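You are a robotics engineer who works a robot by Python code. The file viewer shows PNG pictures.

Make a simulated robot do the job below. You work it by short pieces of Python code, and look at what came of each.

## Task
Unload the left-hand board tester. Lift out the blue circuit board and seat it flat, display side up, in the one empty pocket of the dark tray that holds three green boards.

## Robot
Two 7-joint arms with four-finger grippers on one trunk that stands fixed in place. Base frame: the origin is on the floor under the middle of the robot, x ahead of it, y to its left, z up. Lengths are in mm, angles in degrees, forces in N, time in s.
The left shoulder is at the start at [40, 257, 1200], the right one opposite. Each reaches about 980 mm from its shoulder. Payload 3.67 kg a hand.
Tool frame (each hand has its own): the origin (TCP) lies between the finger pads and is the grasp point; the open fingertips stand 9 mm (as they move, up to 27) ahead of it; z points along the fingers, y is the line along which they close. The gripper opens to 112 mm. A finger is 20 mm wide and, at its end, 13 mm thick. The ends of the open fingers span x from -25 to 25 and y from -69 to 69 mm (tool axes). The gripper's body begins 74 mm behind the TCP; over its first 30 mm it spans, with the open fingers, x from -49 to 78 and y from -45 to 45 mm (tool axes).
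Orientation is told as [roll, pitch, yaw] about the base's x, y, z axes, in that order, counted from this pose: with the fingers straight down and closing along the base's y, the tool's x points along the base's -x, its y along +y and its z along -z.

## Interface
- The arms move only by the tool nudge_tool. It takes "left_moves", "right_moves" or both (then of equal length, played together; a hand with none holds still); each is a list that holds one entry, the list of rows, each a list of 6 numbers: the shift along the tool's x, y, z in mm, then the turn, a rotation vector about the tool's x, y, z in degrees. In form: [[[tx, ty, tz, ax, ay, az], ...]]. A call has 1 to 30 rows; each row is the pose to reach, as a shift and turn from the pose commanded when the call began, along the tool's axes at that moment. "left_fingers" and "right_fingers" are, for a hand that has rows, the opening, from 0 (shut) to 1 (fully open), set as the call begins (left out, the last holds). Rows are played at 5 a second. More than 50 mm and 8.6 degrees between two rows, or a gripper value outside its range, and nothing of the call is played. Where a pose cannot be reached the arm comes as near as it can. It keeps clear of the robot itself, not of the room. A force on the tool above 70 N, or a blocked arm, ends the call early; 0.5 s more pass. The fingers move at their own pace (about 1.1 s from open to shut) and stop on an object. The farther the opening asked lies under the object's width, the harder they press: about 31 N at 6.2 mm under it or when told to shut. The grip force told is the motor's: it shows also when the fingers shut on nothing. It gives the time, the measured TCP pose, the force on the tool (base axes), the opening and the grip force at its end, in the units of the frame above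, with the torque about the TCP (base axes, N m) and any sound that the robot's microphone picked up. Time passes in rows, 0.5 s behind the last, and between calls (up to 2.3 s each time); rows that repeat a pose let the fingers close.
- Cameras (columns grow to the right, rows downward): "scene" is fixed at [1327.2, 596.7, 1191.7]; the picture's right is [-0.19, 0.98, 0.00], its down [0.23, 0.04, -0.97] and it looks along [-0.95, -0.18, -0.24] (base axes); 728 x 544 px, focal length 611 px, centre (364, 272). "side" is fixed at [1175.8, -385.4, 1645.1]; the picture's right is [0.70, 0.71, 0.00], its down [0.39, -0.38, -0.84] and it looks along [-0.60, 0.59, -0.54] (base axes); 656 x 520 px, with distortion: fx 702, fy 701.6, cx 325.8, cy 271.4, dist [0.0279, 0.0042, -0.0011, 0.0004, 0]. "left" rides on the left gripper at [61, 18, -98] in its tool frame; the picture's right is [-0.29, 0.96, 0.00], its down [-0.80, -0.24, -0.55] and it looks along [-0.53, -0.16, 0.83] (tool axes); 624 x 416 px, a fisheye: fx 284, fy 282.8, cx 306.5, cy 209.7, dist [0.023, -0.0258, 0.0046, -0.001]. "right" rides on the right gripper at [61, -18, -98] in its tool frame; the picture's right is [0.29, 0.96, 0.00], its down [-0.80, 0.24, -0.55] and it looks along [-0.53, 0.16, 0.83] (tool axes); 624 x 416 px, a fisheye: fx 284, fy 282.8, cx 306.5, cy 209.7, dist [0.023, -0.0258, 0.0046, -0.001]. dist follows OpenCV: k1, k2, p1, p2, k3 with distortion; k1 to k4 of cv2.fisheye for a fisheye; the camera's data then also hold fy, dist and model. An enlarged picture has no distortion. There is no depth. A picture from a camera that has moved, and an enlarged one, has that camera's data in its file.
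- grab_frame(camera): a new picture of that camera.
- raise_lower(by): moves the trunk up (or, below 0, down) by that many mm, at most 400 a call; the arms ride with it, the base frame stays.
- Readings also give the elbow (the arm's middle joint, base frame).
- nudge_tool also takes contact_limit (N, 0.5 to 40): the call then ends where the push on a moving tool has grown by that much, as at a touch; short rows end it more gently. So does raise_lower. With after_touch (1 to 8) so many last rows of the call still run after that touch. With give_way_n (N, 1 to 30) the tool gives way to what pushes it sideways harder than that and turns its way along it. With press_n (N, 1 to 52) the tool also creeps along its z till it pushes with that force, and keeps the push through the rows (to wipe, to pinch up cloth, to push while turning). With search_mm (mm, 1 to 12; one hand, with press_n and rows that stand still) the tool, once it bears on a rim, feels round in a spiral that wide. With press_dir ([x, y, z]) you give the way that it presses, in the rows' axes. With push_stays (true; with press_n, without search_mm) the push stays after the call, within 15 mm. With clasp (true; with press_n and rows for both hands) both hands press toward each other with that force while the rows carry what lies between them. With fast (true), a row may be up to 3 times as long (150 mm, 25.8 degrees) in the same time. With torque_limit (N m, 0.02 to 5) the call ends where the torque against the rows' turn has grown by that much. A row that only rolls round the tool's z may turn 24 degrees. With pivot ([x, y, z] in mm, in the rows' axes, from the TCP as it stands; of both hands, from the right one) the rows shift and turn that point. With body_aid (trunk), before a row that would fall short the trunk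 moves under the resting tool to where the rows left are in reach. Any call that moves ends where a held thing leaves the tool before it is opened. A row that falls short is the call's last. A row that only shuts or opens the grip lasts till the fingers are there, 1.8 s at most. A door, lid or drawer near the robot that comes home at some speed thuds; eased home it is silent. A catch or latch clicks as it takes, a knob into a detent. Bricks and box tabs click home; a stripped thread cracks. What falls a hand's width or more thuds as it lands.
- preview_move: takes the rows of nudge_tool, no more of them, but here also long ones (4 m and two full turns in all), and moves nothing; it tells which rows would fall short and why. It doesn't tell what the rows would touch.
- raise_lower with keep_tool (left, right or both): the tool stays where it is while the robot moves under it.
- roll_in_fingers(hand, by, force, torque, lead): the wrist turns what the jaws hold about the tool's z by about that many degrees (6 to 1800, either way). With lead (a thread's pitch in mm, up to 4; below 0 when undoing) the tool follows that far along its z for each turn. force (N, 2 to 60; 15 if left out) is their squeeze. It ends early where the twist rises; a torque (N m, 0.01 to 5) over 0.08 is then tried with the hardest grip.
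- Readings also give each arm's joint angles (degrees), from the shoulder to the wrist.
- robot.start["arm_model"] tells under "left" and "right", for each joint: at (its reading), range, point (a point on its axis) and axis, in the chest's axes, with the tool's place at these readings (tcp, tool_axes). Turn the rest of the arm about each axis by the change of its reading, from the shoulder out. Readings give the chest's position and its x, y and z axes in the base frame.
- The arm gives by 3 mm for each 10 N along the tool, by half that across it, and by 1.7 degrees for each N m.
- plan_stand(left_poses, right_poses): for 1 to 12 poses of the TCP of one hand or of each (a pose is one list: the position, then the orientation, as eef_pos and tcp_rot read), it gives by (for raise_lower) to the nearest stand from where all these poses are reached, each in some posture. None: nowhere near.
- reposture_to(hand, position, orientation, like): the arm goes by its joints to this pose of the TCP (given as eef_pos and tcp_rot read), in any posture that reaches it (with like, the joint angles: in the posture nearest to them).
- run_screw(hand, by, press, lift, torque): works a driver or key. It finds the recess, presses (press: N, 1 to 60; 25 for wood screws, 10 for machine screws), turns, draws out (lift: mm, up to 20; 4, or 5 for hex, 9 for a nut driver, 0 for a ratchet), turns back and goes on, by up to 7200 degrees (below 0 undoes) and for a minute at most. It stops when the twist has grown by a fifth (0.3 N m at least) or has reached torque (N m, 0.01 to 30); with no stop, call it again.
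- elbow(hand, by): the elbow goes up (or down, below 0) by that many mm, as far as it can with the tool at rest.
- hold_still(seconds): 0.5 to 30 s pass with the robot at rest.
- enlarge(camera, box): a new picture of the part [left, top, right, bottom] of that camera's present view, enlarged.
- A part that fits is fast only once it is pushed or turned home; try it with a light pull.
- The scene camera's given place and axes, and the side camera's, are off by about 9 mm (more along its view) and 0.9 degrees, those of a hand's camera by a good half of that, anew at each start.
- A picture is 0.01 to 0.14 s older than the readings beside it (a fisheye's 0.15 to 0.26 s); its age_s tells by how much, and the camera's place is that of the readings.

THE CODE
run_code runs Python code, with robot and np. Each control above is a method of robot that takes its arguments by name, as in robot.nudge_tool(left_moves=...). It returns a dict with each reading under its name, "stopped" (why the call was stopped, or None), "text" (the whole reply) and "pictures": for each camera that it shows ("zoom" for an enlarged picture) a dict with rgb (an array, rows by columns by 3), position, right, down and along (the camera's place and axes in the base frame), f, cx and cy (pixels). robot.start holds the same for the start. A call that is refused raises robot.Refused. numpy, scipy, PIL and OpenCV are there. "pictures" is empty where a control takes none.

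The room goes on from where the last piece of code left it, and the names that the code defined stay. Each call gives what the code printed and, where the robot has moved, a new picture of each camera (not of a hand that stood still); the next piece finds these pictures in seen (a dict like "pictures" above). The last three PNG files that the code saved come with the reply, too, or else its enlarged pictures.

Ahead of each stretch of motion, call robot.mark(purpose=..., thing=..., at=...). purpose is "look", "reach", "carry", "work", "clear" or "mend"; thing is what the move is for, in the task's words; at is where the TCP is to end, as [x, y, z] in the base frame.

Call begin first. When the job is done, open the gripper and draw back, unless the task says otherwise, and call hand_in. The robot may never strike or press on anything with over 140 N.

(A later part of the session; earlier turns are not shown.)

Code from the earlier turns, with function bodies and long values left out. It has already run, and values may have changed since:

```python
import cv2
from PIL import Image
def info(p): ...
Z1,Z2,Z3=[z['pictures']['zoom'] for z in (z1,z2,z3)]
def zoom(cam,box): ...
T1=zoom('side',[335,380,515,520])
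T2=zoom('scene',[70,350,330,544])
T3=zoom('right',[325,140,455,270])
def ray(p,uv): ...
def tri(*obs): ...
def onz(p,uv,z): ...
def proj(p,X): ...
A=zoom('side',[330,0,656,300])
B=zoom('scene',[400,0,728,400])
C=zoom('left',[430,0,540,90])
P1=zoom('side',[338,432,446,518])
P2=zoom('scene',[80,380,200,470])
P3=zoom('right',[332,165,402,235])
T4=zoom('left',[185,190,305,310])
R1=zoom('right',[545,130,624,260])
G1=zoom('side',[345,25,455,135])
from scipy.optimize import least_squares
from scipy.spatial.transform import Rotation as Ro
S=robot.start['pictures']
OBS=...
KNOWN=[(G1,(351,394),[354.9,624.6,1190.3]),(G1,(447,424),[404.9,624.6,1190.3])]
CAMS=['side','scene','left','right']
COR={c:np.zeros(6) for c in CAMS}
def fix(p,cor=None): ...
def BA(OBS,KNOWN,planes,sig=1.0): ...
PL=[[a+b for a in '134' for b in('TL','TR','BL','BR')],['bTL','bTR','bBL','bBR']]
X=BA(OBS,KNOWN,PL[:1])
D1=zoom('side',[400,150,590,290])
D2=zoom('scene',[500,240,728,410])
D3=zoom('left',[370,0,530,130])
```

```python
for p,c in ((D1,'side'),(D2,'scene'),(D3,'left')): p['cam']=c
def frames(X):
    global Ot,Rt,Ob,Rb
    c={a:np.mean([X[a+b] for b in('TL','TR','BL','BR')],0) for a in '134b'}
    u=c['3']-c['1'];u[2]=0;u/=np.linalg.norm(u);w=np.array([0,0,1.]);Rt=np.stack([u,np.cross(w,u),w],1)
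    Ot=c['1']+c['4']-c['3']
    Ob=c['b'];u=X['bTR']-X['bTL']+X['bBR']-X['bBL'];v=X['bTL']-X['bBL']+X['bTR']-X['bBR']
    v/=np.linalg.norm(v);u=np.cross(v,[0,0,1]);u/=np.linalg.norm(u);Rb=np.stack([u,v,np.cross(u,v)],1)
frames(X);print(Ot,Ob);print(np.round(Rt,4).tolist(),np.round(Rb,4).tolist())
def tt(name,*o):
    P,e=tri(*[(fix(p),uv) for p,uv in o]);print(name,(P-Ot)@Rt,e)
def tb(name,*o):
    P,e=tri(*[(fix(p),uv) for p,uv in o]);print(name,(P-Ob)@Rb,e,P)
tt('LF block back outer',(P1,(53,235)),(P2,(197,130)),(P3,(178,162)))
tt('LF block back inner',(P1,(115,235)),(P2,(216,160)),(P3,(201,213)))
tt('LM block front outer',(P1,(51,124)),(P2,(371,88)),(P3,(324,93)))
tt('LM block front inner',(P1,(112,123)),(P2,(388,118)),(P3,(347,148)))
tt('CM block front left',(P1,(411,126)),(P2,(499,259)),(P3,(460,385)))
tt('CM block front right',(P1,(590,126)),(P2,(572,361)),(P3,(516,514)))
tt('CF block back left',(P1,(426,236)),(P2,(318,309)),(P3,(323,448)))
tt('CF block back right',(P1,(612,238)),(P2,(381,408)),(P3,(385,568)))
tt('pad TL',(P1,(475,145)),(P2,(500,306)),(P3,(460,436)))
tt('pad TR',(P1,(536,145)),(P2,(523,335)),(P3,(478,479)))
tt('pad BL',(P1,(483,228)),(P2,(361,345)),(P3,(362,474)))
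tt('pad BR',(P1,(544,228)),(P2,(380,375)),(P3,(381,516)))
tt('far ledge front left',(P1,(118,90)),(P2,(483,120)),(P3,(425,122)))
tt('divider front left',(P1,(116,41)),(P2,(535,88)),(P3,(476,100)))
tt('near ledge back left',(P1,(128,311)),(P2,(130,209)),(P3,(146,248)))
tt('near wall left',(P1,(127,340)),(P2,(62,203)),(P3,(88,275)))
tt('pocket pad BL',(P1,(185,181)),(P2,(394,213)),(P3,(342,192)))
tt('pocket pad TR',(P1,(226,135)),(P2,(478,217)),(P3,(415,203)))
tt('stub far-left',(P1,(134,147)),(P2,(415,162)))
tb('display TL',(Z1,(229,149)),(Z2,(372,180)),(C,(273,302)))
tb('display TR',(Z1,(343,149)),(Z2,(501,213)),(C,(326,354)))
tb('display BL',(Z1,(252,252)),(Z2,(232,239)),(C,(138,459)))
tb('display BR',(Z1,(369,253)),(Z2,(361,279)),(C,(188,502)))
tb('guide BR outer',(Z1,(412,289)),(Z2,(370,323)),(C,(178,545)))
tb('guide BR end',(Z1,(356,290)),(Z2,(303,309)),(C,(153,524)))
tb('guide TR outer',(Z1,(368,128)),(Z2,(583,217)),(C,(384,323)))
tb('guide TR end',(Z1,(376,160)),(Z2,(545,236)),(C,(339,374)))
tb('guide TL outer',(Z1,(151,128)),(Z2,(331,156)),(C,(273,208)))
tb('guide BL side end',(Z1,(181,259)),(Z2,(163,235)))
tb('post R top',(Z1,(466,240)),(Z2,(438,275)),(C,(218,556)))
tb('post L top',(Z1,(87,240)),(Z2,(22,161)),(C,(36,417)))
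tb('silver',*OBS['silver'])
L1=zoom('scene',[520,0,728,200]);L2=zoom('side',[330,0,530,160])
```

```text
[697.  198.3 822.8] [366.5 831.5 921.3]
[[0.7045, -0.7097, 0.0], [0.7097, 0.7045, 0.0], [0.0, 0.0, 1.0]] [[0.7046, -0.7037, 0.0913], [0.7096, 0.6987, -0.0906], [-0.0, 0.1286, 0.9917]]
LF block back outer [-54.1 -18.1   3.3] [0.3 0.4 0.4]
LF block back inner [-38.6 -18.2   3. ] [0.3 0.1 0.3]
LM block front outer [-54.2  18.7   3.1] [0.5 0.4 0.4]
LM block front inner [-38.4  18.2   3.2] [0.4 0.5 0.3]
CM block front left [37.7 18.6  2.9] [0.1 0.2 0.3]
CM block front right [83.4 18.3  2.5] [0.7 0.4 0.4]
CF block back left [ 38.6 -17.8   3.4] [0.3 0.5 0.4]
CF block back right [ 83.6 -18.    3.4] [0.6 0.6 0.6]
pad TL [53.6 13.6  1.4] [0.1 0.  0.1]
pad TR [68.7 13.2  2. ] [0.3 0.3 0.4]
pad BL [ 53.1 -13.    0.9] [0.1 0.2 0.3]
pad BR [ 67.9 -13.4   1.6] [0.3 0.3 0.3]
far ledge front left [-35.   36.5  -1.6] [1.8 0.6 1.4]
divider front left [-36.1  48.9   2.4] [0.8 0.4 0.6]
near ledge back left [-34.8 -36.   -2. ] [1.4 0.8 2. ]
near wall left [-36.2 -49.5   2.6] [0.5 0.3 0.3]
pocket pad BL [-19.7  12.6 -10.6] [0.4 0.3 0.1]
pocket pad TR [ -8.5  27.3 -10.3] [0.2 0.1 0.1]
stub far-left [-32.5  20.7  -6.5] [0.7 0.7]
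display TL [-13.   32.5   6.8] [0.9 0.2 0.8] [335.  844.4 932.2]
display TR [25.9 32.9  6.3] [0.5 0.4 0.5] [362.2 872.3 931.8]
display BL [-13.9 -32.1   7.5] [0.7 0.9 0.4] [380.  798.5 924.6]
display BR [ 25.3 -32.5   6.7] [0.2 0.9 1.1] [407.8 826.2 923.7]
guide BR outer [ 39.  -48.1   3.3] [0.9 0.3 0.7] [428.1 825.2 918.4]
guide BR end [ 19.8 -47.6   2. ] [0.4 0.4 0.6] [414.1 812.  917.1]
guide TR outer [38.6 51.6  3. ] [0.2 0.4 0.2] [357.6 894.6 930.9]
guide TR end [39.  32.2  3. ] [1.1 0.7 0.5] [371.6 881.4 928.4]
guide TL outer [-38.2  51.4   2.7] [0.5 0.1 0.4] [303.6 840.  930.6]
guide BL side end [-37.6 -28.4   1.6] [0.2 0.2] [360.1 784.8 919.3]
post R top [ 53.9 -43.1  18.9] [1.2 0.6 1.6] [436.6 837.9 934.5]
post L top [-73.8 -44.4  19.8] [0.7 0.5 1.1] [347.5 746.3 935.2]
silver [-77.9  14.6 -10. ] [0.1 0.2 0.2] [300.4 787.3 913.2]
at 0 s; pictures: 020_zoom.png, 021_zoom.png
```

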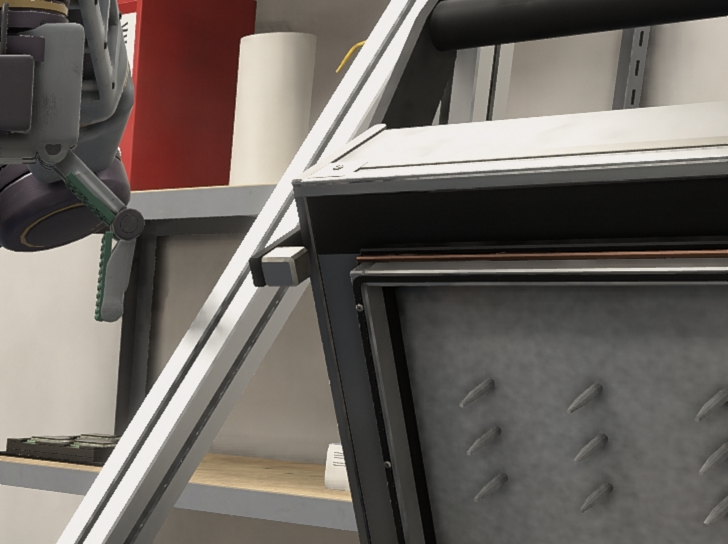

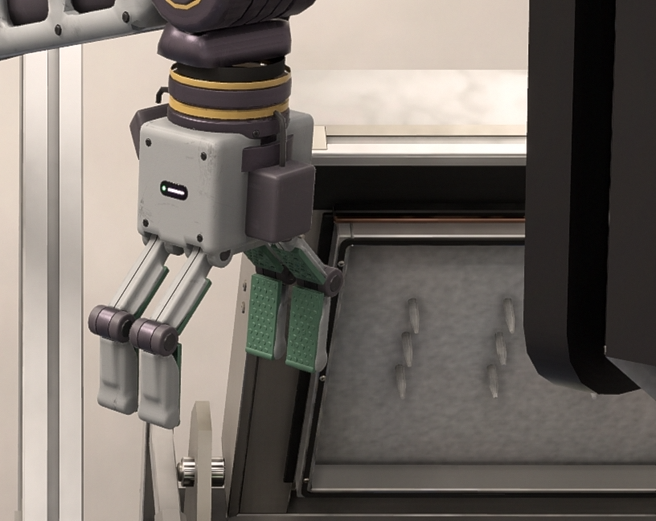

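```python
L1['cam']='scene';L2['cam']='side'
def tl(name,*o):
    P,e=tri(*[(fix(p),uv) for p,uv in o]);print(name,(P-Ob)@Rt,e,P)
def line_u(name,pa,uva,pb,uvb,dirn=None):
    dirn=Rt[:,0] if dirn is None else np.array(dirn,float)
    o,d=ray(fix(pb),uvb);n=np.cross(d,dirn);o2,d2=ray(fix(pa),uva);P=o2+d2*((o-o2)@n)/(d2@n);print(name,(P-Ob)@Rt,P);return P
line_u('lid front lower',L1,(300,194),L2,(400,165))
line_u('lid front upper',L1,(385,126),L2,(400,70))
tl('lid screw',(L1,(359,307)),(L2,(340,264)))
tl('lid screw2',(L1,(387,464)),(L2,(322,377)))
tl('pin1 tip',(L1,(461,404)),(L2,(415,332)))
tl('pin3 tip',(L1,(475,500)),(L2,(402,398)))
for uv in [(478,300),(478,245),(545,130),(615,5)]:
    line_u('strut',S['scene'],uv,S['side'],(354,200),[0,0,1])
tl('latch L',(S['scene'],(497,283)),(S['side'],(396,226)))
tt('notch floor L outer back',(P1,(50,137)),(P2,(366,107)),(P3,(318,100)))
for nm,pa,uva,pb,uvb in [('notch L inner edge',P1,(118,190),P2,(300,154)),('notch L inner edge',P1,(118,190),P3,(275,185)),('notch C left edge',P1,(412,190),P3,(390,410)),('notch C left edge',P1,(412,190),P2,(420,293)),('notch C right edge',P1,(600,190),P2,(470,398))]:
    o,d=ray(fix(pb),uvb);n=np.cross(d,Rt[:,1]);o2,d2=ray(fix(pa),uva);P=o2+d2*((o-o2)@n)/(d2@n);print(nm,(P-Ot)@Rt)
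def ortho(p,O,R,w,half=(70,70),s=5):
    us=np.arange(-half[0]*s,half[0]*s)/s;vs=-np.arange(-half[1]*s,half[1]*s)/s
    U,V=np.meshgrid(us,vs);P=O+np.stack([U,V,U*0+w],-1).reshape(-1,3)@R.T
    m=proj(fix(p),P).reshape(*U.shape,2).astype(np.float32)
    return cv2.remap(np.ascontiguousarray(p['rgb']),m[...,0],m[...,1],cv2.INTER_CUBIC)
def grid(im,half=(70,70),s=5,rect=(35,46.5)):
    im=im.copy();c=(half[0]*s,half[1]*s)
    cv2.rectangle(im,(int(c[0]-rect[0]*s),int(c[1]-rect[1]*s)),(int(c[0]+rect[0]*s),int(c[1]+rect[1]*s)),(255,0,0),1);return im
Image.fromarray(np.hstack([grid(ortho(p,Ot,Rt,3)) for p in (P1,P3)])).save('o1.png')
c1=np.mean([X['1'+b] for b in('TL','TR','BL','BR')],0)
Image.fromarray(np.hstack([grid(ortho(p,c1,Rt,0)) for p in (T1,T3)])).save('o2.png')
Image.fromarray(np.hstack([grid(ortho(p,Ob,Rb,0)) for p in (Z1,C)])).save('o3.png')
```

```text
lid front lower [-126.9   -8.8  341.9] [ 283.4  735.2 1263.2]
lid front upper [-121.4   56.9  382.9] [ 240.5  785.4 1304.2]
lid screw [-86.7   0.4 278.6] [0.6 0.6] [ 305.1  770.2 1199.8]
lid screw2 [-86.8  43.9 188.5] [0.1 0.1] [ 274.2  800.8 1109.8]
pin1 tip [-31.3  24.2 226.6] [0.6 0.6] [ 327.3  826.3 1147.9]
pin3 tip [-31.2  49.8 172. ] [0.3 0.3] [ 309.1  844.4 1093.3]
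strut [-247.1  -58.3  -56.7] [233.8 615.1 864.6]
strut [-247.3  -66.7   47.8] [239.5 609.  969.1]
strut [-242.6   84.3  248.4] [ 135.7  718.7 1169.7]
strut [-237.5  249.4  478.2] [  22.2  838.7 1399.5]
latch L [-157.8 -110.     3.1] [1.7 1.7] [333.4 642.  924.4]
notch floor L outer back [-53.1  16.8   0.3] [1.  0.4 1. ]
notch L inner edge [-37.2  -0.8   0.2]
notch L inner edge [-37.3  -3.2   2.8]
notch C left edge [36.2 -2.9  3.1]
notch C left edge [36.6  0.1 -0.2]
notch C right edge [83.7 -0.3  0.7]
at 0 s; pictures: o1.png, o2.png, o3.png
```

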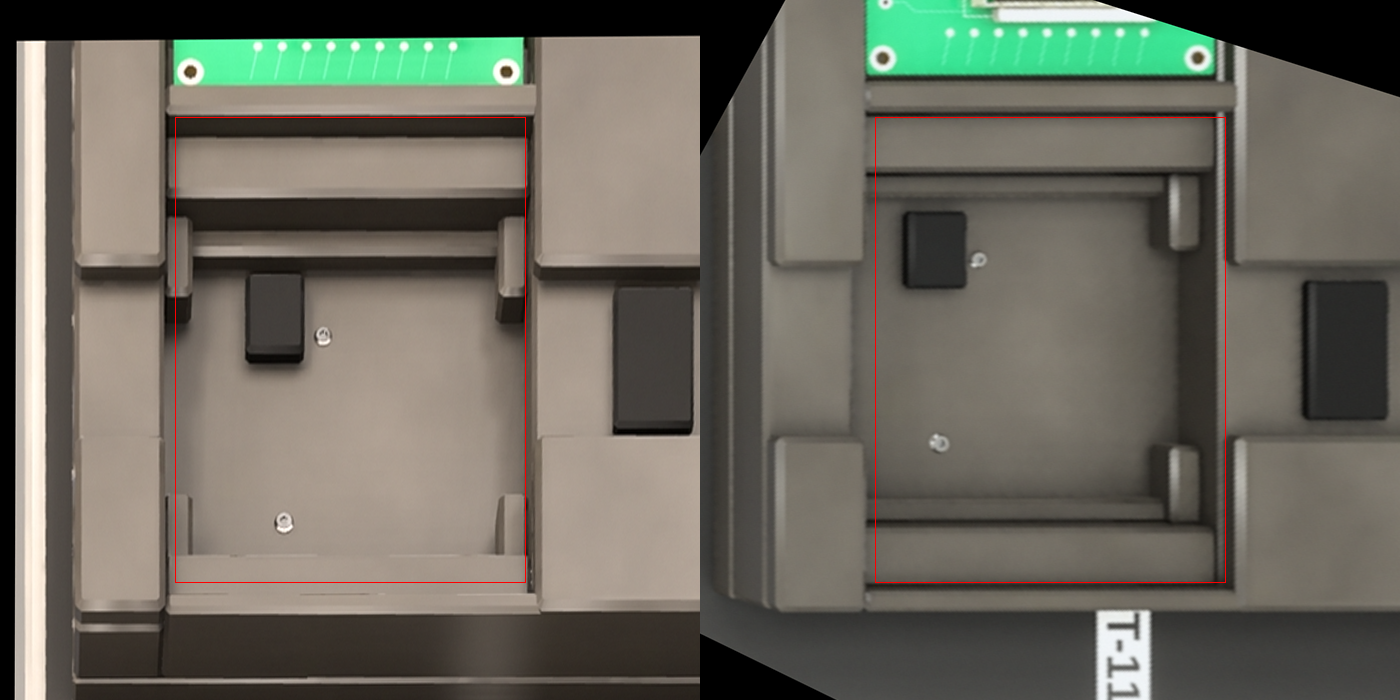

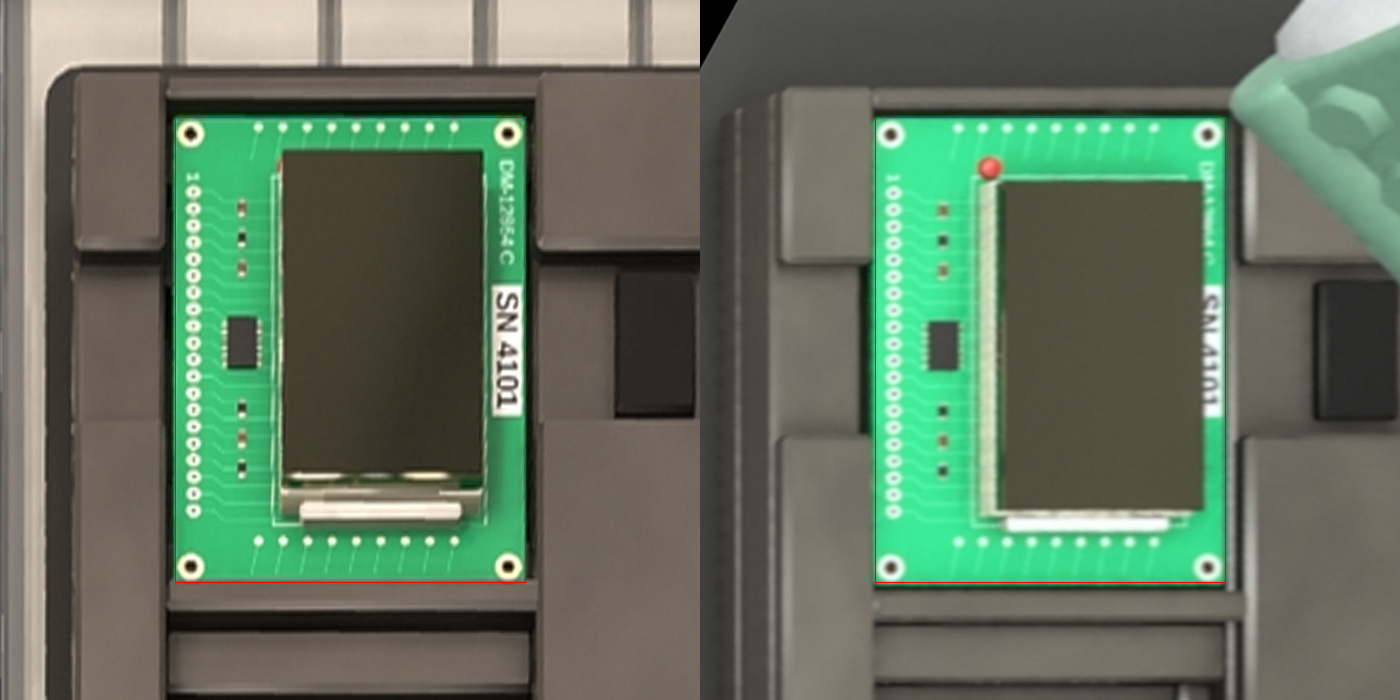

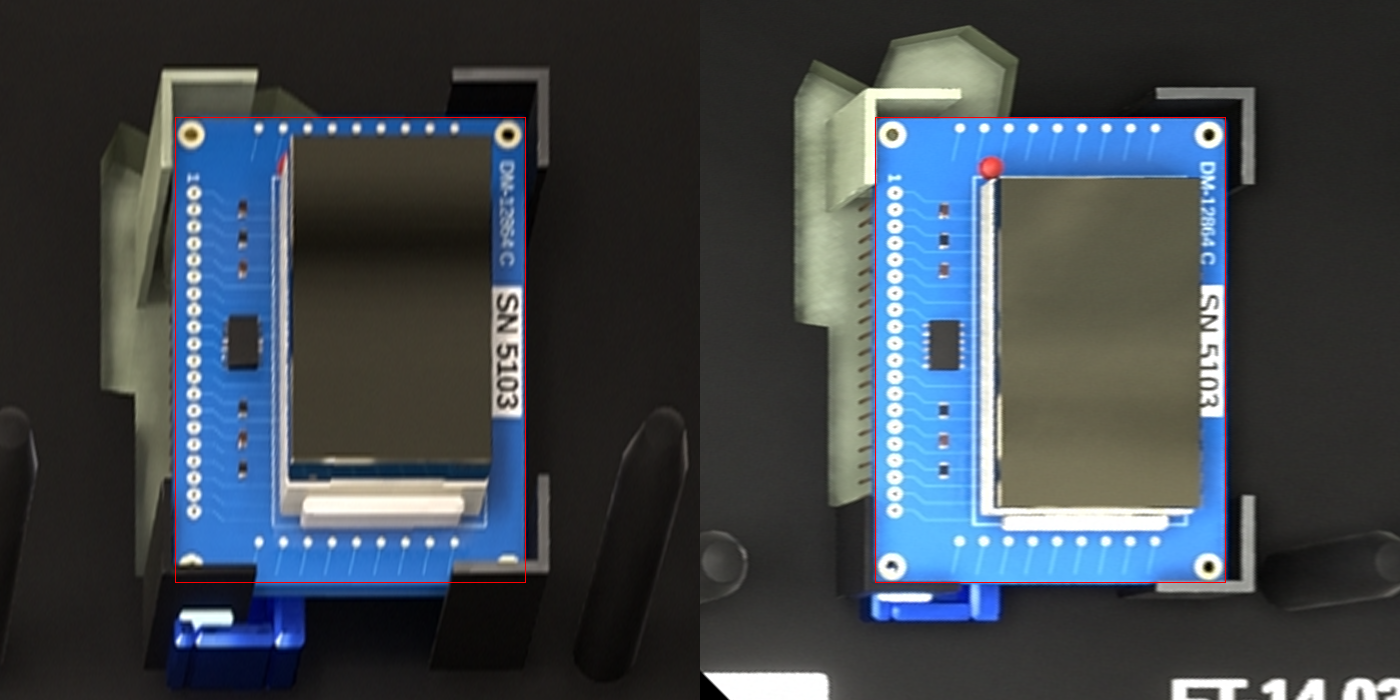

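```python
def zoom(cam,box):
    p=robot.enlarge(camera=cam,box=[int(round(b)) for b in box])['pictures']['zoom'];p['cam']=cam;return p
G2=zoom('scene',[385,0,545,125]);G3=zoom('side',[30,5,330,285]);G4=zoom('scene',[0,0,160,120])
```

```text
at 0 s; pictures: 022_zoom.png, 023_zoom.png, 024_zoom.png
```

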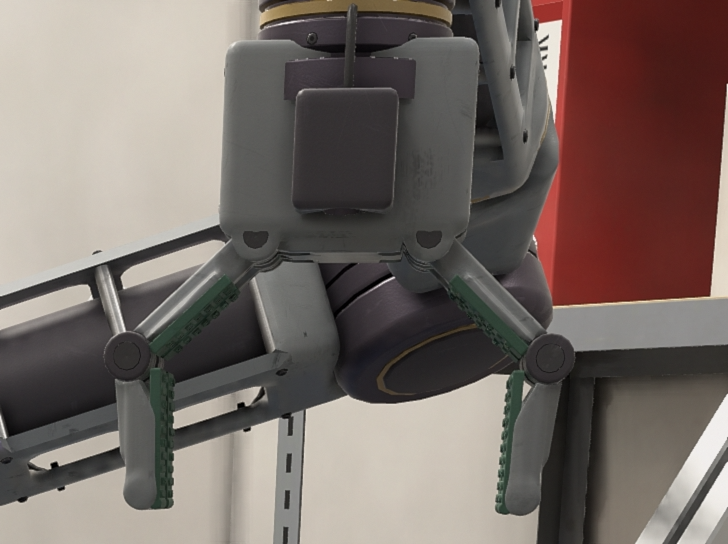

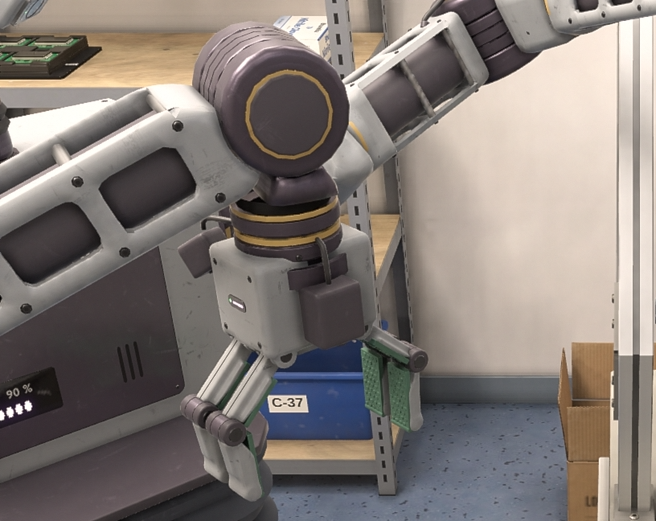

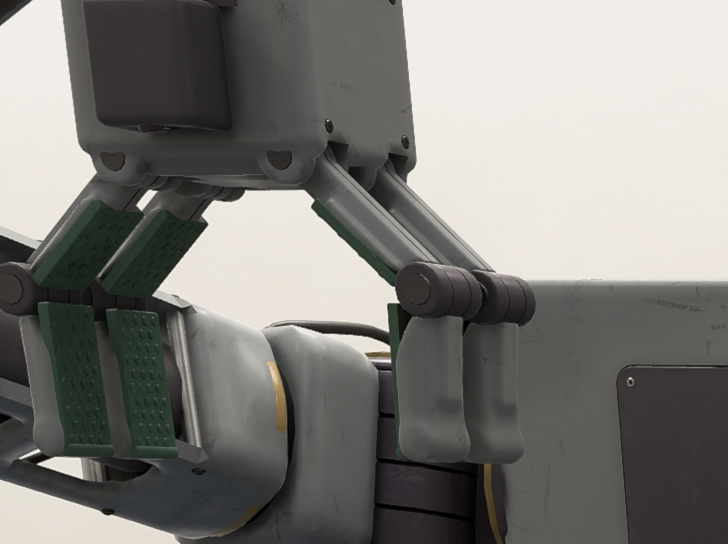

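```python
def onplane(p,uv,P0,n):
    o,d=ray(fix(p),uv);n=np.array(n,float);return o+d*((np.array(P0)-o)@n)/(d@n)
tcp0=np.array(robot.start['left_eef_pos'])
for nm,uv,dx in [('pivL',(255,238),32),('pivR',(428,238),32),('knL',(127,354),27),('knR',(550,357),27),('tipL',(172,509),25),('tipR',(497,512),25),('tipLo',(124,495),25),('tipRo',(541,500),25),('body top L',(226,45),28),('body top R',(478,42),28),('box BL',(293,210),55),('box TR',(398,90),55)]:
    print(nm,onplane(G2,uv,tcp0+[dx,0,0],[1,0,0])-tcp0)
print('box corner',tri((fix(G2),ray and (296,92)),(fix(G1),(392,150)))[0]-tcp0)
print('piv',tri((fix(G2),(255,238)),(fix(G1),(320,255)))[0]-tcp0)
print('kn',tri((fix(G2),(125,354)),(fix(G1),(240,381)))[0]-tcp0)
print('kn',tri((fix(G2),(550,357)),(fix(G1),(481,295)))[0]-tcp0)
print('tip',tri((fix(G2),(497,512)),(fix(G1),(446,424)))[0]-tcp0)
tr=np.array(robot.start['right_eef_pos'])
print('R kn',tri((fix(G4),(413,290)),(fix(G3),(419,361)))[0]-tr)
print('R kn',tri((fix(G4),(8,289)),(fix(G3),(235,434)))[0]-tr)
# wrist radius
Pw=tr+[0,0,221];print(proj(fix(G3),Pw),np.linalg.norm(Pw-G3['position'])/G3['f']*63)
AM=robot.start['arm_model']['left']
def Rof(rpy): return Ro.from_euler('xyz',rpy,degrees=True).as_matrix()@np.diag([-1.,1,-1])
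def rpyof(R): return Ro.from_matrix(R@np.diag([-1.,1,-1])).as_euler('xyz',degrees=True)
def FK(q,r=robot.start):
    R=np.eye(3);t=np.zeros(3);pts=[];axs=[]
    for i in range(7):
        p=np.array(AM['point'][i]);a=np.array(AM['axis'][i]);a=a/np.linalg.norm(a)
        pts.append(R@p+t);axs.append(R@a)
        Ri=Ro.from_rotvec(a*np.radians(q[i]-AM['at'][i])).as_matrix()
        t=t+R@(p-Ri@p);R=R@Ri
    Cc=np.array(r['chest axes']).T;c=np.array(r['chest position'])
    return Cc@(R@np.array(AM['tcp'])+t)+c,Cc@R@np.array(AM['tool_axes']).T,np.array(pts)@Cc.T+c,np.array(axs)@Cc.T
print(FK(robot.start['left_joint angles']))
help(robot.preview_move)
```

```text
pivL [ 32.  -30.3  78. ]
pivR [32.  25.3 77.8]
knL [ 27.  -71.6  41.9]
knR [27.  66.4 41.5]
tipL [ 25.  -54.9  -8.1]
tipR [25.  52.8 -7.6]
tipLo [ 25.  -71.4  -3.7]
tipRo [25.  66.8 -3.6]
body top L [ 28.  -42.4 137.3]
body top R [ 28.   37.4 137. ]
box BL [ 55.  -17.2  84.3]
box TR [ 55.   13.6 119.3]
box corner [ 47.1 -19.  118.6]
piv [ 26.1 -30.9  78. ]
kn [ 26.7 -72.5  41.5]
kn [25.6 66.3 41.2]
tip [23.7 52.8 -7.6]
R kn [28.3 65.4 41. ]
R kn [ 28.8 -72.5  41.2]
[[272.2  97.6]] 38.56319964320098
(array([ 375.3,  565.5, 1202.3]), array([[-1.,  0.,  0.],
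       [ 0.,  1.,  0.],
       [-0.,  0., -1.]]), array([[  39.5,  180.7, 1198.7],
       [  39.5,  256.1, 1198.7],
       [  16.6,  355.3, 1226.7],
       [  -6.8,  590.1, 1303.3],
       [ 116. ,  602.8, 1349.5],
       [ 374.6,  565.3, 1423.8],
       [ 374.9,  565.3, 1368.8]]), array([[ 0. , -1. ,  0. ],
       [ 0.8,  0. ,  0.6],
       [ 0.2, -0.9, -0.3],
       [ 0.3,  0.3, -0.9],
       [-1. ,  0.1, -0.3],
       [-0.1, -1. , -0. ],
       [-0. , -0. ,  1. ]]))
Help on function call in module __main__:

call(**given)
at 0 s; pictures: none, as the robot has not moved
```

```python
def tipz(w): return 9+np.sqrt(55**2-(w/2-15)**2)-np.sqrt(55**2-41**2)
def grasp_local(th=15,s=1,vc=-11,d=5.5,w=68.5):
    t=np.radians(th);z=np.array([0,np.sin(t),-np.cos(t)]);e=np.array([0,np.cos(t),np.sin(t)])
    x=s*e;y=np.cross(z,x)
    return np.array([0,vc,-d])+25*e-tipz(w)*z,np.stack([x,y,z],1)
def rows_from(P0,R0,poses):
    return [[*map(float,R0.T@(P-P0)),*map(float,Ro.from_matrix(R0.T@R).as_rotvec(degrees=True))] for P,R in poses]
P0=np.array(robot.start['left_eef_pos']);R0=Rof(robot.start['left_tcp_rot'])
def IKpath(q,poses,r=robot.start):
    q=np.array(q,float);out=[];off=np.array(r['left_eef_pos'])-FK(r['left_joint angles'],r)[0]
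    for P,R in poses:
        for it in range(30):
            p,Rr,pts,axs=FK(q,r);e=np.r_[(P-off-p)/300,Ro.from_matrix(R@Rr.T).as_rotvec()]
            if np.linalg.norm(e)<1e-4: break
            J=np.vstack([np.cross(axs,p-pts).T/300,axs.T]);rg=np.array(AM['range'])
            W=np.diag(np.clip(np.minimum(q-rg[:,0],rg[:,1]-q)/20,0.05,1))
            q+=np.degrees(W@J.T@np.linalg.solve(J@W@J.T+1e-4*np.eye(6),e))*0.7
        out.append(q.copy())
    return np.array(out)
def lerp(Pa,Ra,Pb,Rb_,n):
    rv=Ro.from_matrix(Rb_@Ra.T).as_rotvec()
    return [(Pa+(Pb-Pa)*k/n,Ro.from_rotvec(rv*k/n).as_matrix()@Ra) for k in range(1,n+1)]
for s in (1,-1):
    pl,Rl=grasp_local(s=s);Pg=Ob+Rb@pl;Rg=Rb@Rl;Pp=Ot+Rb@pl+[0,0,6]
    print(s,Pg,rpyof(Rg),Pp)
    print(robot.preview_move(left_moves=[rows_from(P0,R0,[(Pg-80*Rg[:,2],Rg),(Pg,Rg),(Pg-80*Rg[:,2],Rg),(Pp+[0,0,100],Rg),(Pp,Rg)])]))
    qs=IKpath(robot.start['left_joint angles'],lerp(P0,R0,Pg,Rg,10)+lerp(Pg,Rg,Pp,Rg,10))
    for k in (4,9,14,19): print(qs[k],(FK(qs[k])[2][[3,5]]-Ob)@Rt)
```

```text
1 [363.8 834.2 946. ] [ -0.   22.4 -44.8] [694.3 201.  853.5]
{'stopped': None, 'text': 'every row is in reach', 'every row is in reach': '', 'pictures': {}}
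[ 36.2 107.  -36.1  93.6  96.3 -99.2 -29.3] [[-416.5   88.   361. ]
 [ -85.3 -137.6  371.5]]
[ 27.6  94.4 -38.9  73.3  76.9 -90.4 -62.9] [[-375.5   61.3  295.2]
 [  -5.5  -79.5  232.5]]
[  46.6   60.3  -44.2   87.8   58.9 -115.   -29.5] [[-319.7  -76.9  161.1]
 [-113.7 -419.8  186.3]]
[  66.7    6.1  -51.2   37.1   38.9 -111.4  -24.1] [[-396.2 -399.6  156.5]
 [-221.9 -760.1  140. ]]
-1 [363.8 834.2 946. ] [  0.  -22.4 135.2] [694.3 201.  853.5]
{'stopped': None, 'text': 'every row is in reach', 'every row is in reach': '', 'pictures': {}}
[ 35.9 115.2 -40.3 101.7  96.1 -86.1  63. ] [[-446.7   97.4  397.7]
 [-122.7 -137.1  369.8]]
[ 23.6  94.9 -35.6  73.3  77.7 -90.  117.2] [[-375.3   60.7  298.1]
 [  -5.5  -79.5  232.6]]
[  45.6   59.8  -42.7   87.8   58.  -115.5  150.1] [[-320.7  -77.7  157.6]
 [-113.7 -419.8  186.3]]
[  66.3    5.9  -49.9   37.1   37.5 -111.6  155.5] [[-397.4 -400.   154.9]
 [-221.9 -760.1  140.1]]
at 0 s; pictures: scene, side
```

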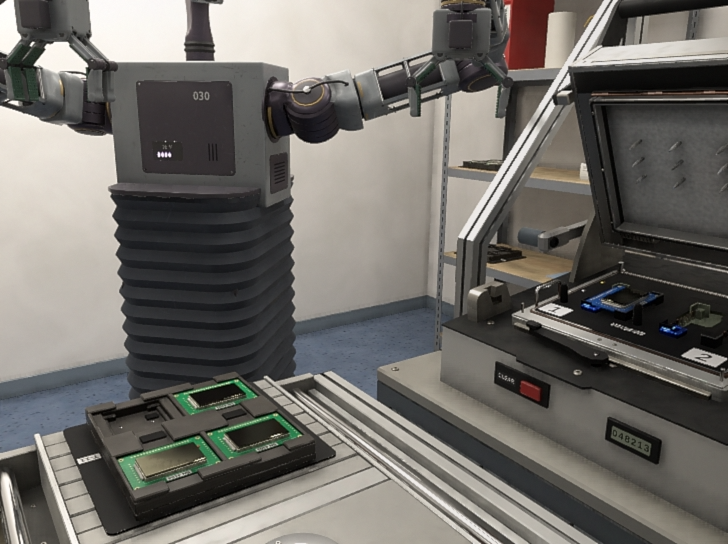

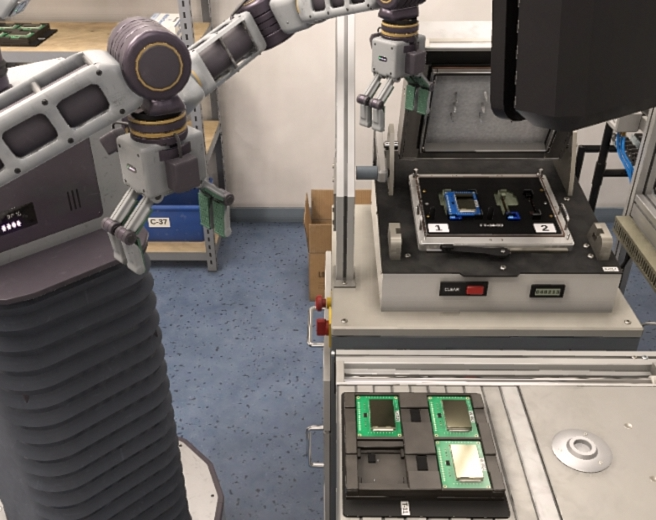

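```python
S1=zoom('scene',[420,130,640,330]);S2=zoom('side',[290,130,430,320])
Image.fromarray(S['left']['rgb']).resize((1248,832),Image.BICUBIC).save('l.png');Image.fromarray(S1['rgb']).save('s1.png');Image.fromarray(S2['rgb']).save('s2.png')
```

```text
at 0 s; pictures: l.png, s1.png, s2.png
```

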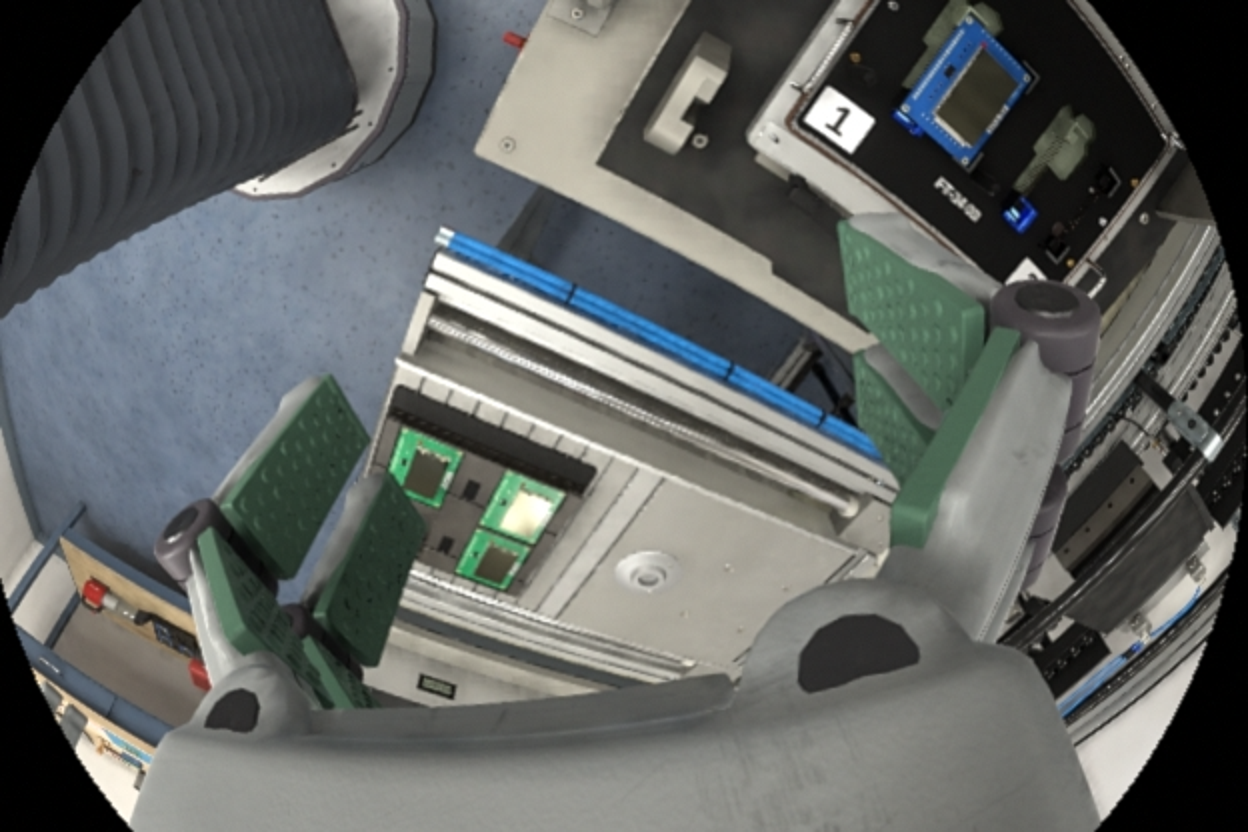

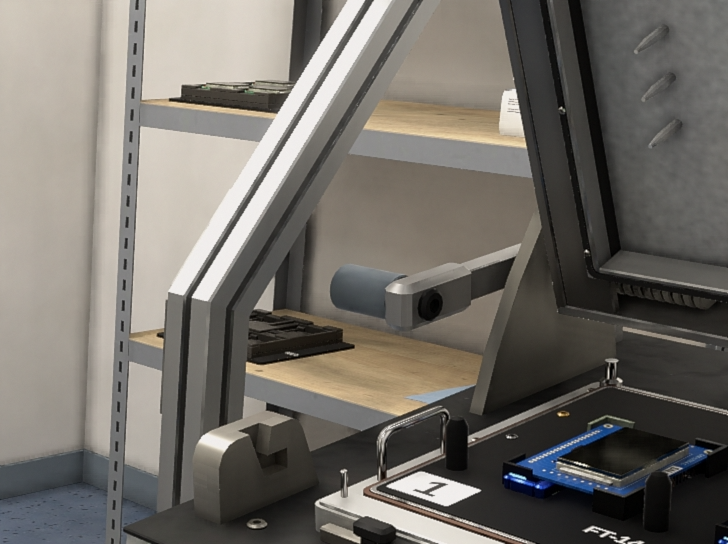

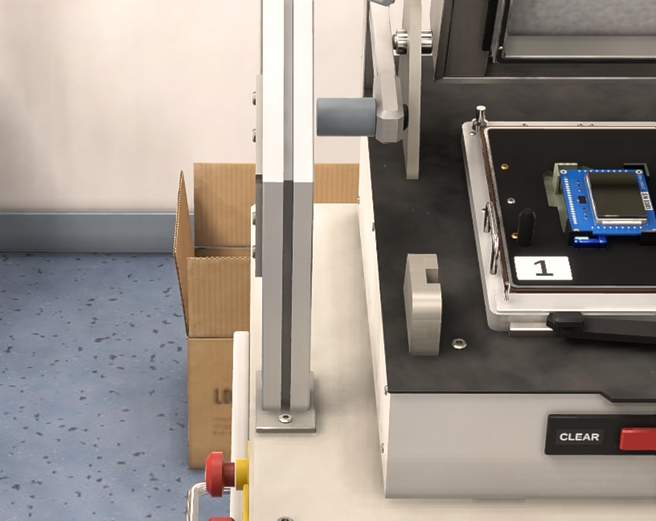

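```python
tl('knee inner',(S1,(210,302)),(S2,(312,181)));tl('knee outer',(S1,(168,293)),(S2,(263,181)))
Kn=tri((fix(S1),(210,302)),(fix(S2),(312,181)))[0]
up=onplane(S1,(397,0),Kn,Rt[:,0]);print((up-Ob)@Rt)
up2=onplane(L1,(420,0),Kn,Rt[:,0]);print((up2-Ob)@Rt)
Ko=tri((fix(S1),(168,293)),(fix(S2),(263,181)))[0]
up3=onplane(L1,(388,0),Ko,Rt[:,0]);print((up3-Ob)@Rt)
sd=(up3-Ko)/np.linalg.norm(up3-Ko)
STR=np.array([k+sd*t for k in (Kn,Ko) for t in np.arange(0,700,5)])
def clear_strut(pts):
    seg=np.vstack([pts[1]+(pts[3]-pts[1])*t for t in np.linspace(0,1,40)]+[pts[3]+(pts[5]-pts[3])*t for t in np.linspace(0,1,60)])
    return np.linalg.norm(seg[:,None]-STR[None],axis=2).min()
print('now',clear_strut(FK(robot.start['left_joint angles'])[2]+[4.6,3,-3]))
for th in (15,20,25):
    pl,Rl=grasp_local(s=1,th=th);Pg=Ob+Rb@pl;Rg=Rb@Rl
    qs=IKpath(robot.start['left_joint angles'],lerp(P0,R0,Pg,Rg,10))
    print(th,np.array([clear_strut(FK(q)[2]+[4.6,3,-3]) for q in qs]))
print(AM['point'][3],AM['point'][4],AM['point'][5],AM['axis'][4])
```

```text
knee inner [-247.4  -78.7   56.3] [0. 0.] [248.1 600.4 977.6]
knee outer [-285.6  -79.9   56.3] [0.4 0.4] [221.9 572.6 977.6]
[-247.4   82.1  248.2]
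[-247.4  261.5  489.5]
[-285.6  278.7  496.2]
now 154.4416275689707
15 [148.5 141.6 133.4 124.3 114.3 103.5  92.3  80.5  68.2  55.5]
20 [148.4 141.4 133.3 124.3 114.5 103.9  92.7  80.6  67.8  54.4]
25 [148.3 141.3 133.2 124.2 114.3 103.6  91.9  79.   64.8  50.3]
[-11.1, 587.6, 106.8] [111.6, 600.2, 153.5] [369.9, 562.5, 228.8] [-0.9508, 0.1387, -0.2769]
at 0 s; pictures: none, as the robot has not moved
```

```python
def selfmotion(q,P,R,steps,r=robot.start):
    out=[];q=np.array(q,float)
    for k in range(steps):
        p,Rr,pts,axs=FK(q,r);J=np.vstack([np.cross(axs,p-pts).T/300,axs.T]);n=np.linalg.svd(J)[2][-1]
        if FK(q+n,r)[2][3,2]<pts[3,2]: n=-n
        q=IKpath(q+n*12,[(P,R)],r)[0];out.append(q)
    return out
pl,Rl=grasp_local(s=-1);Pg=Ob+Rb@pl;Rg=Rb@Rl;Pp=Ot+Rb@pl+[0,0,6]
Ps=Pg+Rt@np.array([0,-45,70])
qs=IKpath(robot.start['left_joint angles'],lerp(P0,R0,Ps,Rg,10)+lerp(Ps,Rg,Pg,Rg,5)+lerp(Pg,Rg,Pp,Rg,10))
for q,P in ((qs[9],Ps),(qs[14],Pg),(qs[-1],Pp)):
    print(P)
    for qq in [q]+selfmotion(q,P,Rg,6): print(qq,FK(qq)[2][3],round(clear_strut(FK(qq)[2]+[4.6,3,-3])))
```

```text
[ 395.7  802.5 1016. ]
[  13.9   88.3   -8.4   75.1   67.  -105.7  116.9] [  74.   607.4 1191.7] 61
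[  21.7   89.1  -17.1   75.1   68.1 -105.1  117.1] [  73.6  607.4 1196. ] 63
[  29.9   89.4  -25.8   75.1   68.5 -104.8  117.2] [  73.5  607.5 1197.7] 63
[  38.3   89.5  -34.4   75.1   68.8 -104.7  117.3] [  73.5  607.5 1198.6] 64
[  46.7   89.6  -42.9   75.1   68.9 -104.6  117.3] [  73.4  607.5 1199.2] 64
[  55.2   89.6  -51.4   75.1   69.  -104.5  117.4] [  73.4  607.5 1199.6] 64
[  63.6   89.7  -60.    75.1   69.1 -104.5  117.4] [  73.4  607.5 1199.9] 64
[363.8 834.2 946. ]
[  9.1  97.6 -25.   73.3  81.7 -87.2 117.7] [  63.1  606.4 1235.7] 68
[  0.5 100.8 -20.8  73.3  86.3 -84.2 118. ] [  69.1  603.6 1253.7] 80
[ -6.8 105.3 -19.6  73.3  92.5 -79.9 118.1] [  79.3  598.  1276.9] 99
[-12.8 110.4 -20.5  73.3  99.8 -75.1 117.5] [  93.8  589.5 1301.3] 120
[-18.1 115.6 -22.5  73.3 107.5 -70.3 116.3] [ 111.5  578.4 1323.4] 140
[-22.8 120.7 -25.1  73.3 115.5 -65.7 114.4] [ 131.3  565.4 1342. ] 159
[-27.2 125.5 -28.   73.3 123.7 -61.6 111.8] [ 152.5  551.1 1356.4] 176
[694.3 201.  853.5]
[  65.1    4.8  -45.3   37.1   32.5 -112.4  154.3] [ 368.6  262.7 1071.1] 339
[  67.2    6.5  -53.    37.1   40.9 -111.   156.3] [ 371.6  270.6 1079.9] 336
[  69.4    8.   -60.8   37.1   49.1 -109.3  158.1] [ 374.6  277.3 1089.8] 335
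[  71.9    9.2  -68.7   37.1   57.3 -107.4  159.7] [ 377.6  282.5 1100.7] 336
[  74.6   10.   -76.8   37.1   65.3 -105.3  160.9] [ 380.4  286.2 1112.3] 338
[  77.3   10.4  -84.9   37.1   73.3 -103.   161.7] [ 383.1  288.1 1124.4] 341
[  80.1   10.5  -93.1   37.1   81.2 -100.6  162.3] [ 385.5  288.3 1136.7] 345
at 0 s; pictures: none, as the robot has not moved
```

```python
last=robot.start
def cur(): return np.array(last['left_eef_pos']),Rof(last['left_tcp_rot'])
CMD=cur()
def ease(t): return t*t*(3-2*t)
def path(ctrl,Ra,Rb_,n):
    from math import comb
    ctrl=np.array(ctrl);m=len(ctrl)-1;rv=Ro.from_matrix(Rb_@Ra.T).as_rotvec();out=[]
    for k in range(1,n+1):
        s=ease(k/n);out.append((sum(comb(m,i)*s**i*(1-s)**(m-i)*ctrl[i] for i in range(m+1)),Ro.from_rotvec(rv*s).as_matrix()@Ra))
    return out
def go(poses,**kw):
    global last,CMD
    last=robot.nudge_tool(left_moves=[rows_from(*CMD,poses)],**kw)
    CMD=poses[-1] if not last['stopped'] else cur()
    print(last['text']);P,R=cur();print('err',P-poses[-1][0],np.round(Ro.from_matrix(R@poses[-1][1].T).as_rotvec(degrees=True),2).tolist())
Pi=Ob+Rt@np.array([0,-140,150])
ps=path([CMD[0],Pi],CMD[1],Rg,25)
qs=IKpath(last['left_joint angles'],ps);cl=np.array([clear_strut(FK(q)[2]+[4.6,3,-3]) for q in qs]);print(cl,qs[-1])
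pv=robot.preview_move(left_moves=[rows_from(*CMD,ps)]);print(pv['text'])
if cl.min()>90 and 'every row' in pv['text']:
    robot.mark(purpose='reach',thing='blue circuit board',at=Pg.round(1).tolist())
    go(ps,left_fingers=86/112)
```

```text
[154.2 154.3 154.4 154.5 154.5 154.5 154.1 153.4 152.3 150.6 148.4 145.6 142.7 140.4 139.7 141.7 146.3 152.4 158.9 165.3 171.1 175.8 179.5 181.7
 182.5] [-25.5 115.6  10.4  73.8  99.  -94.  125.6]
every row is in reach
t: 5.3
left_eef_pos: [466.0, 732.8, 1071.2]
left_tcp_rot: [0.0, -22.1, 135.0]
left_wrist_force: [0.5, -0.2, -0.2]
left_torque: [-0.03, -0.01, -0.04]
left_grip_width: 86.1
left_gripper_force: 0.0
left_joint angles: [-23.6, 119.3, 4.1, 74.2, 103.9, -90.4, 125.0]
left_elbow: [137.9, 562.8, 1346.8]
right_eef_pos: [507.4, 7.6, 1215.6]
right_tcp_rot: [-0.1, 0.1, 0.0]
right_wrist_force: [-1.2, -0.6, -0.7]
right_torque: [0.0, 0.0, -0.02]
right_grip_width: 112.1
right_gripper_force: 0.1
right_joint angles: [103.6, 19.3, -73.3, 89.0, -76.8, 110.9, -106.0]
right_elbow: [370.7, -342.4, 1290.1]
left joints allow a turn about the tool's z of: [290.0, -50.0]
trunk travel left (down, up): [-320.0, 193.0]
chest position: [5.5, 2.3, 1199.1]
chest axes: [[1.0, 0.0, -0.0044], [0.0, 1.0, -0.0024], [0.0044, 0.0024, 1.0]]
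err [ 0.2 -0.  -0.1] [-0.2, -0.2, -0.2]
at 5 s; pictures: scene, left, side
```

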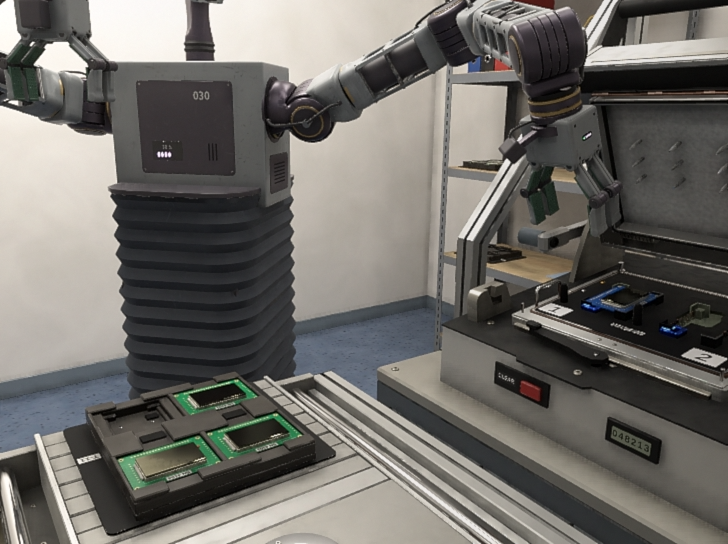

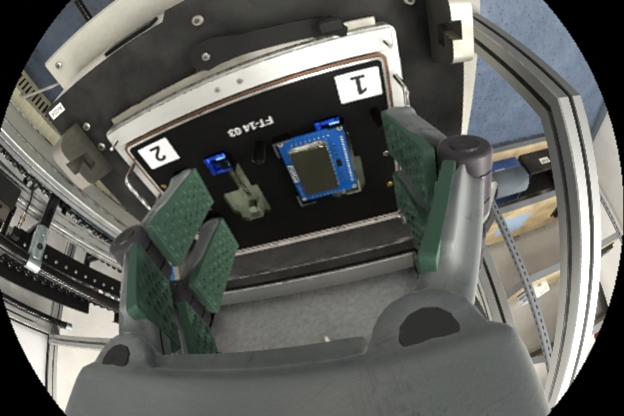

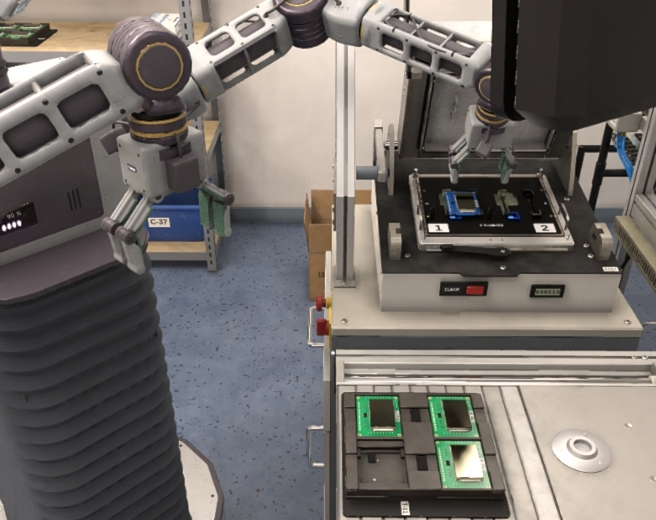

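```python
r1=last;F1=seen['left'];F1['cam']='left'
H1=zoom('left',[265,105,400,215]);G5=zoom('side',[435,105,535,190]);G6=zoom('scene',[495,130,645,245])
qs=IKpath(last['left_joint angles'],lerp(*CMD,Pg,Rg,8),last);print(np.array([clear_strut(FK(q,last)[2]) for q in qs]),qs[-1])
for r,p in ((robot.start,S['left']),(r1,F1),(r1,H1)):
    R=Rof(r['left_tcp_rot']);print((p['position']-r['left_eef_pos'])@R,np.round(p['along']@R,4).tolist(),np.round(p['right']@R,4).tolist())
for n in ('bTL','bTR','bBL','bBR','brass','silver'): print(n,proj(fix(H1),X[n]))
```

```text
[192.1 178.4 164.8 151.6 138.9 127.1 116.1 105.7] [ -7.5 106.4 -20.4  73.5  94.1 -78.8 118. ]
[ 61.4  18.9 -99.3] [-0.5311, -0.1587, 0.8324] [-0.287, 0.9579, -0.0004]
[ 60.7  17.3 -96.9] [-0.5314, -0.1602, 0.8318] [-0.2893, 0.9573, -0.0006]
[ 60.7  17.3 -96.9] [-0.5314, -0.1602, 0.8318] [-0.2893, 0.9573, -0.0006]
bTL [[428.1 436.9]]
bTR [[208.3 493.6]]
bBL [[371.9 172.6]]
bBR [[106.7 252.6]]
brass [[590.1 427.1]]
silver [[580.2 287.4]]
at 5 s; pictures: 033_zoom.png, 034_zoom.png, 035_zoom.png
```

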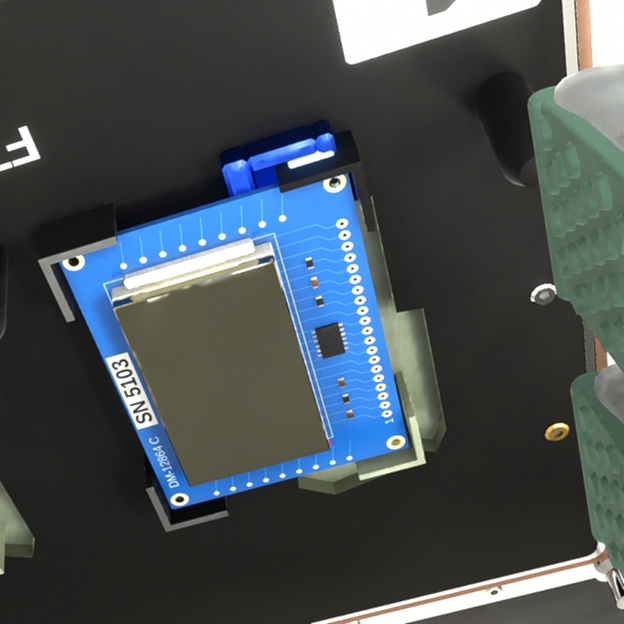

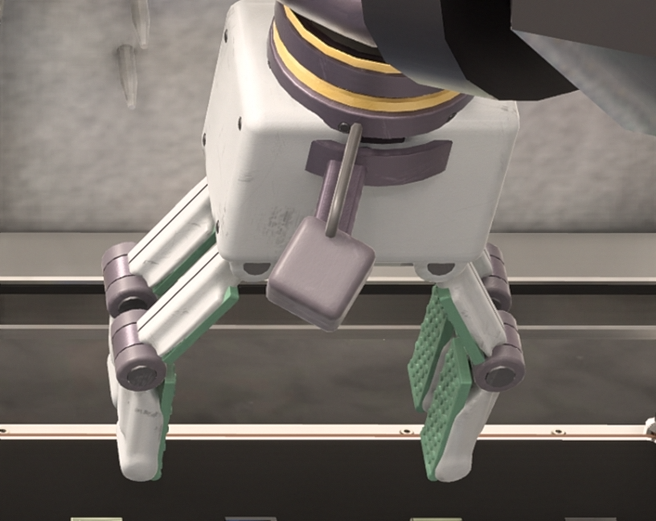

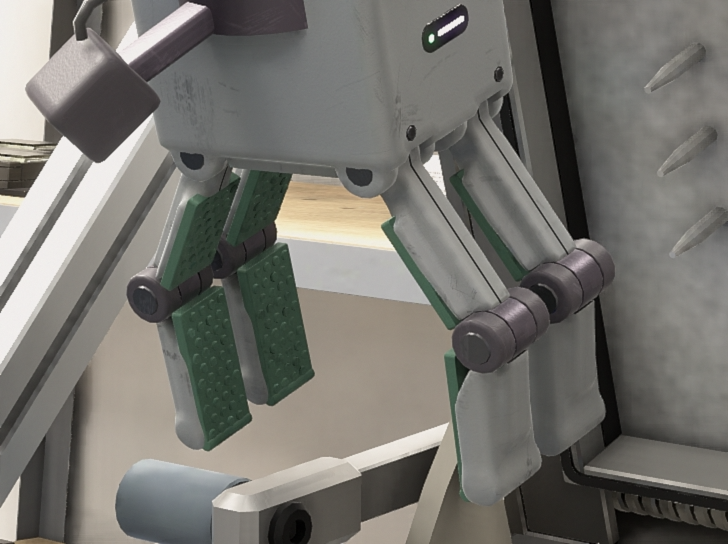

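```python
P,R=cur()
def t2(pa,a,pb,b):
    Q,e=tri((fix(pa),a),(fix(pb),b));return Q,e
kL,e1=t2(G5,(140,376),G6,(144,299));kR,e2=t2(G5,(499,376),G6,(475,348))
print((kL-P)@R,e1,(kR-P)@R,e2,((kL+kR)/2-P)@R,'expected z',-78+np.sqrt(55**2-28**2))
print([( (t2(G5,a,G6,b)[0]-P)@R) for a,b in [((256,268),(191,160)),((440,268),(358,176)),((161,478),(208,451))]])
def pnp(p,pts,uvs):
    M=np.stack([p['right'],p['down'],p['along']],1)
    def mk(c):
        q=dict(p);q['position']=p['position']+M@c[:3];q['right'],q['down'],q['along']=(M@Ro.from_rotvec(np.radians(c[3:])).as_matrix()).T;return q
    s=least_squares(lambda c:np.r_[(proj(mk(c),np.array(pts))-uvs).ravel(),c/[20,20,20,3,3,3]],np.zeros(6))
    print('pnp',np.round(s.x,2).tolist(),'res',s.fun[:-6]);return mk(s.x)
nm=['bTL','bTR','bBL','bBR','brass','silver']
q=pnp(H1,[X[n] for n in nm],np.array([(396,442),(180,499),(334,183),(73,262),(557,431),(543,294)]))
print('cam in reported tool frame',(q['position']-P)@R,np.round(q['along']@R,4).tolist(),np.round(q['right']@R,4).tolist())
```

```text
[ 26.8  59.4 -30.5] [0.4 0.4] [ 25.9 -53.2 -29.8] [0.2 0.2] [ 26.3   3.1 -30.2] expected z -30.660798485821502
[array([ 27.2,  30.7, -77.7]), array([ 26.8, -25.3, -77.5]), array([26.2, 46. , 17.9])]
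pnp [6.49, -2.46, -1.39, -0.2, 0.03, 0.52] res [-0.1 -0.1 -0.3 -0.1 -0.3 -0.3  0.4  0.4 -0.1  0.2  0.4 -0. ]
cam in reported tool frame [ 61.5  24.4 -96.7] [-0.5343, -0.1605, 0.8299] [-0.2962, 0.9551, -0.006]
at 5 s; pictures: none, as the robot has not moved
```

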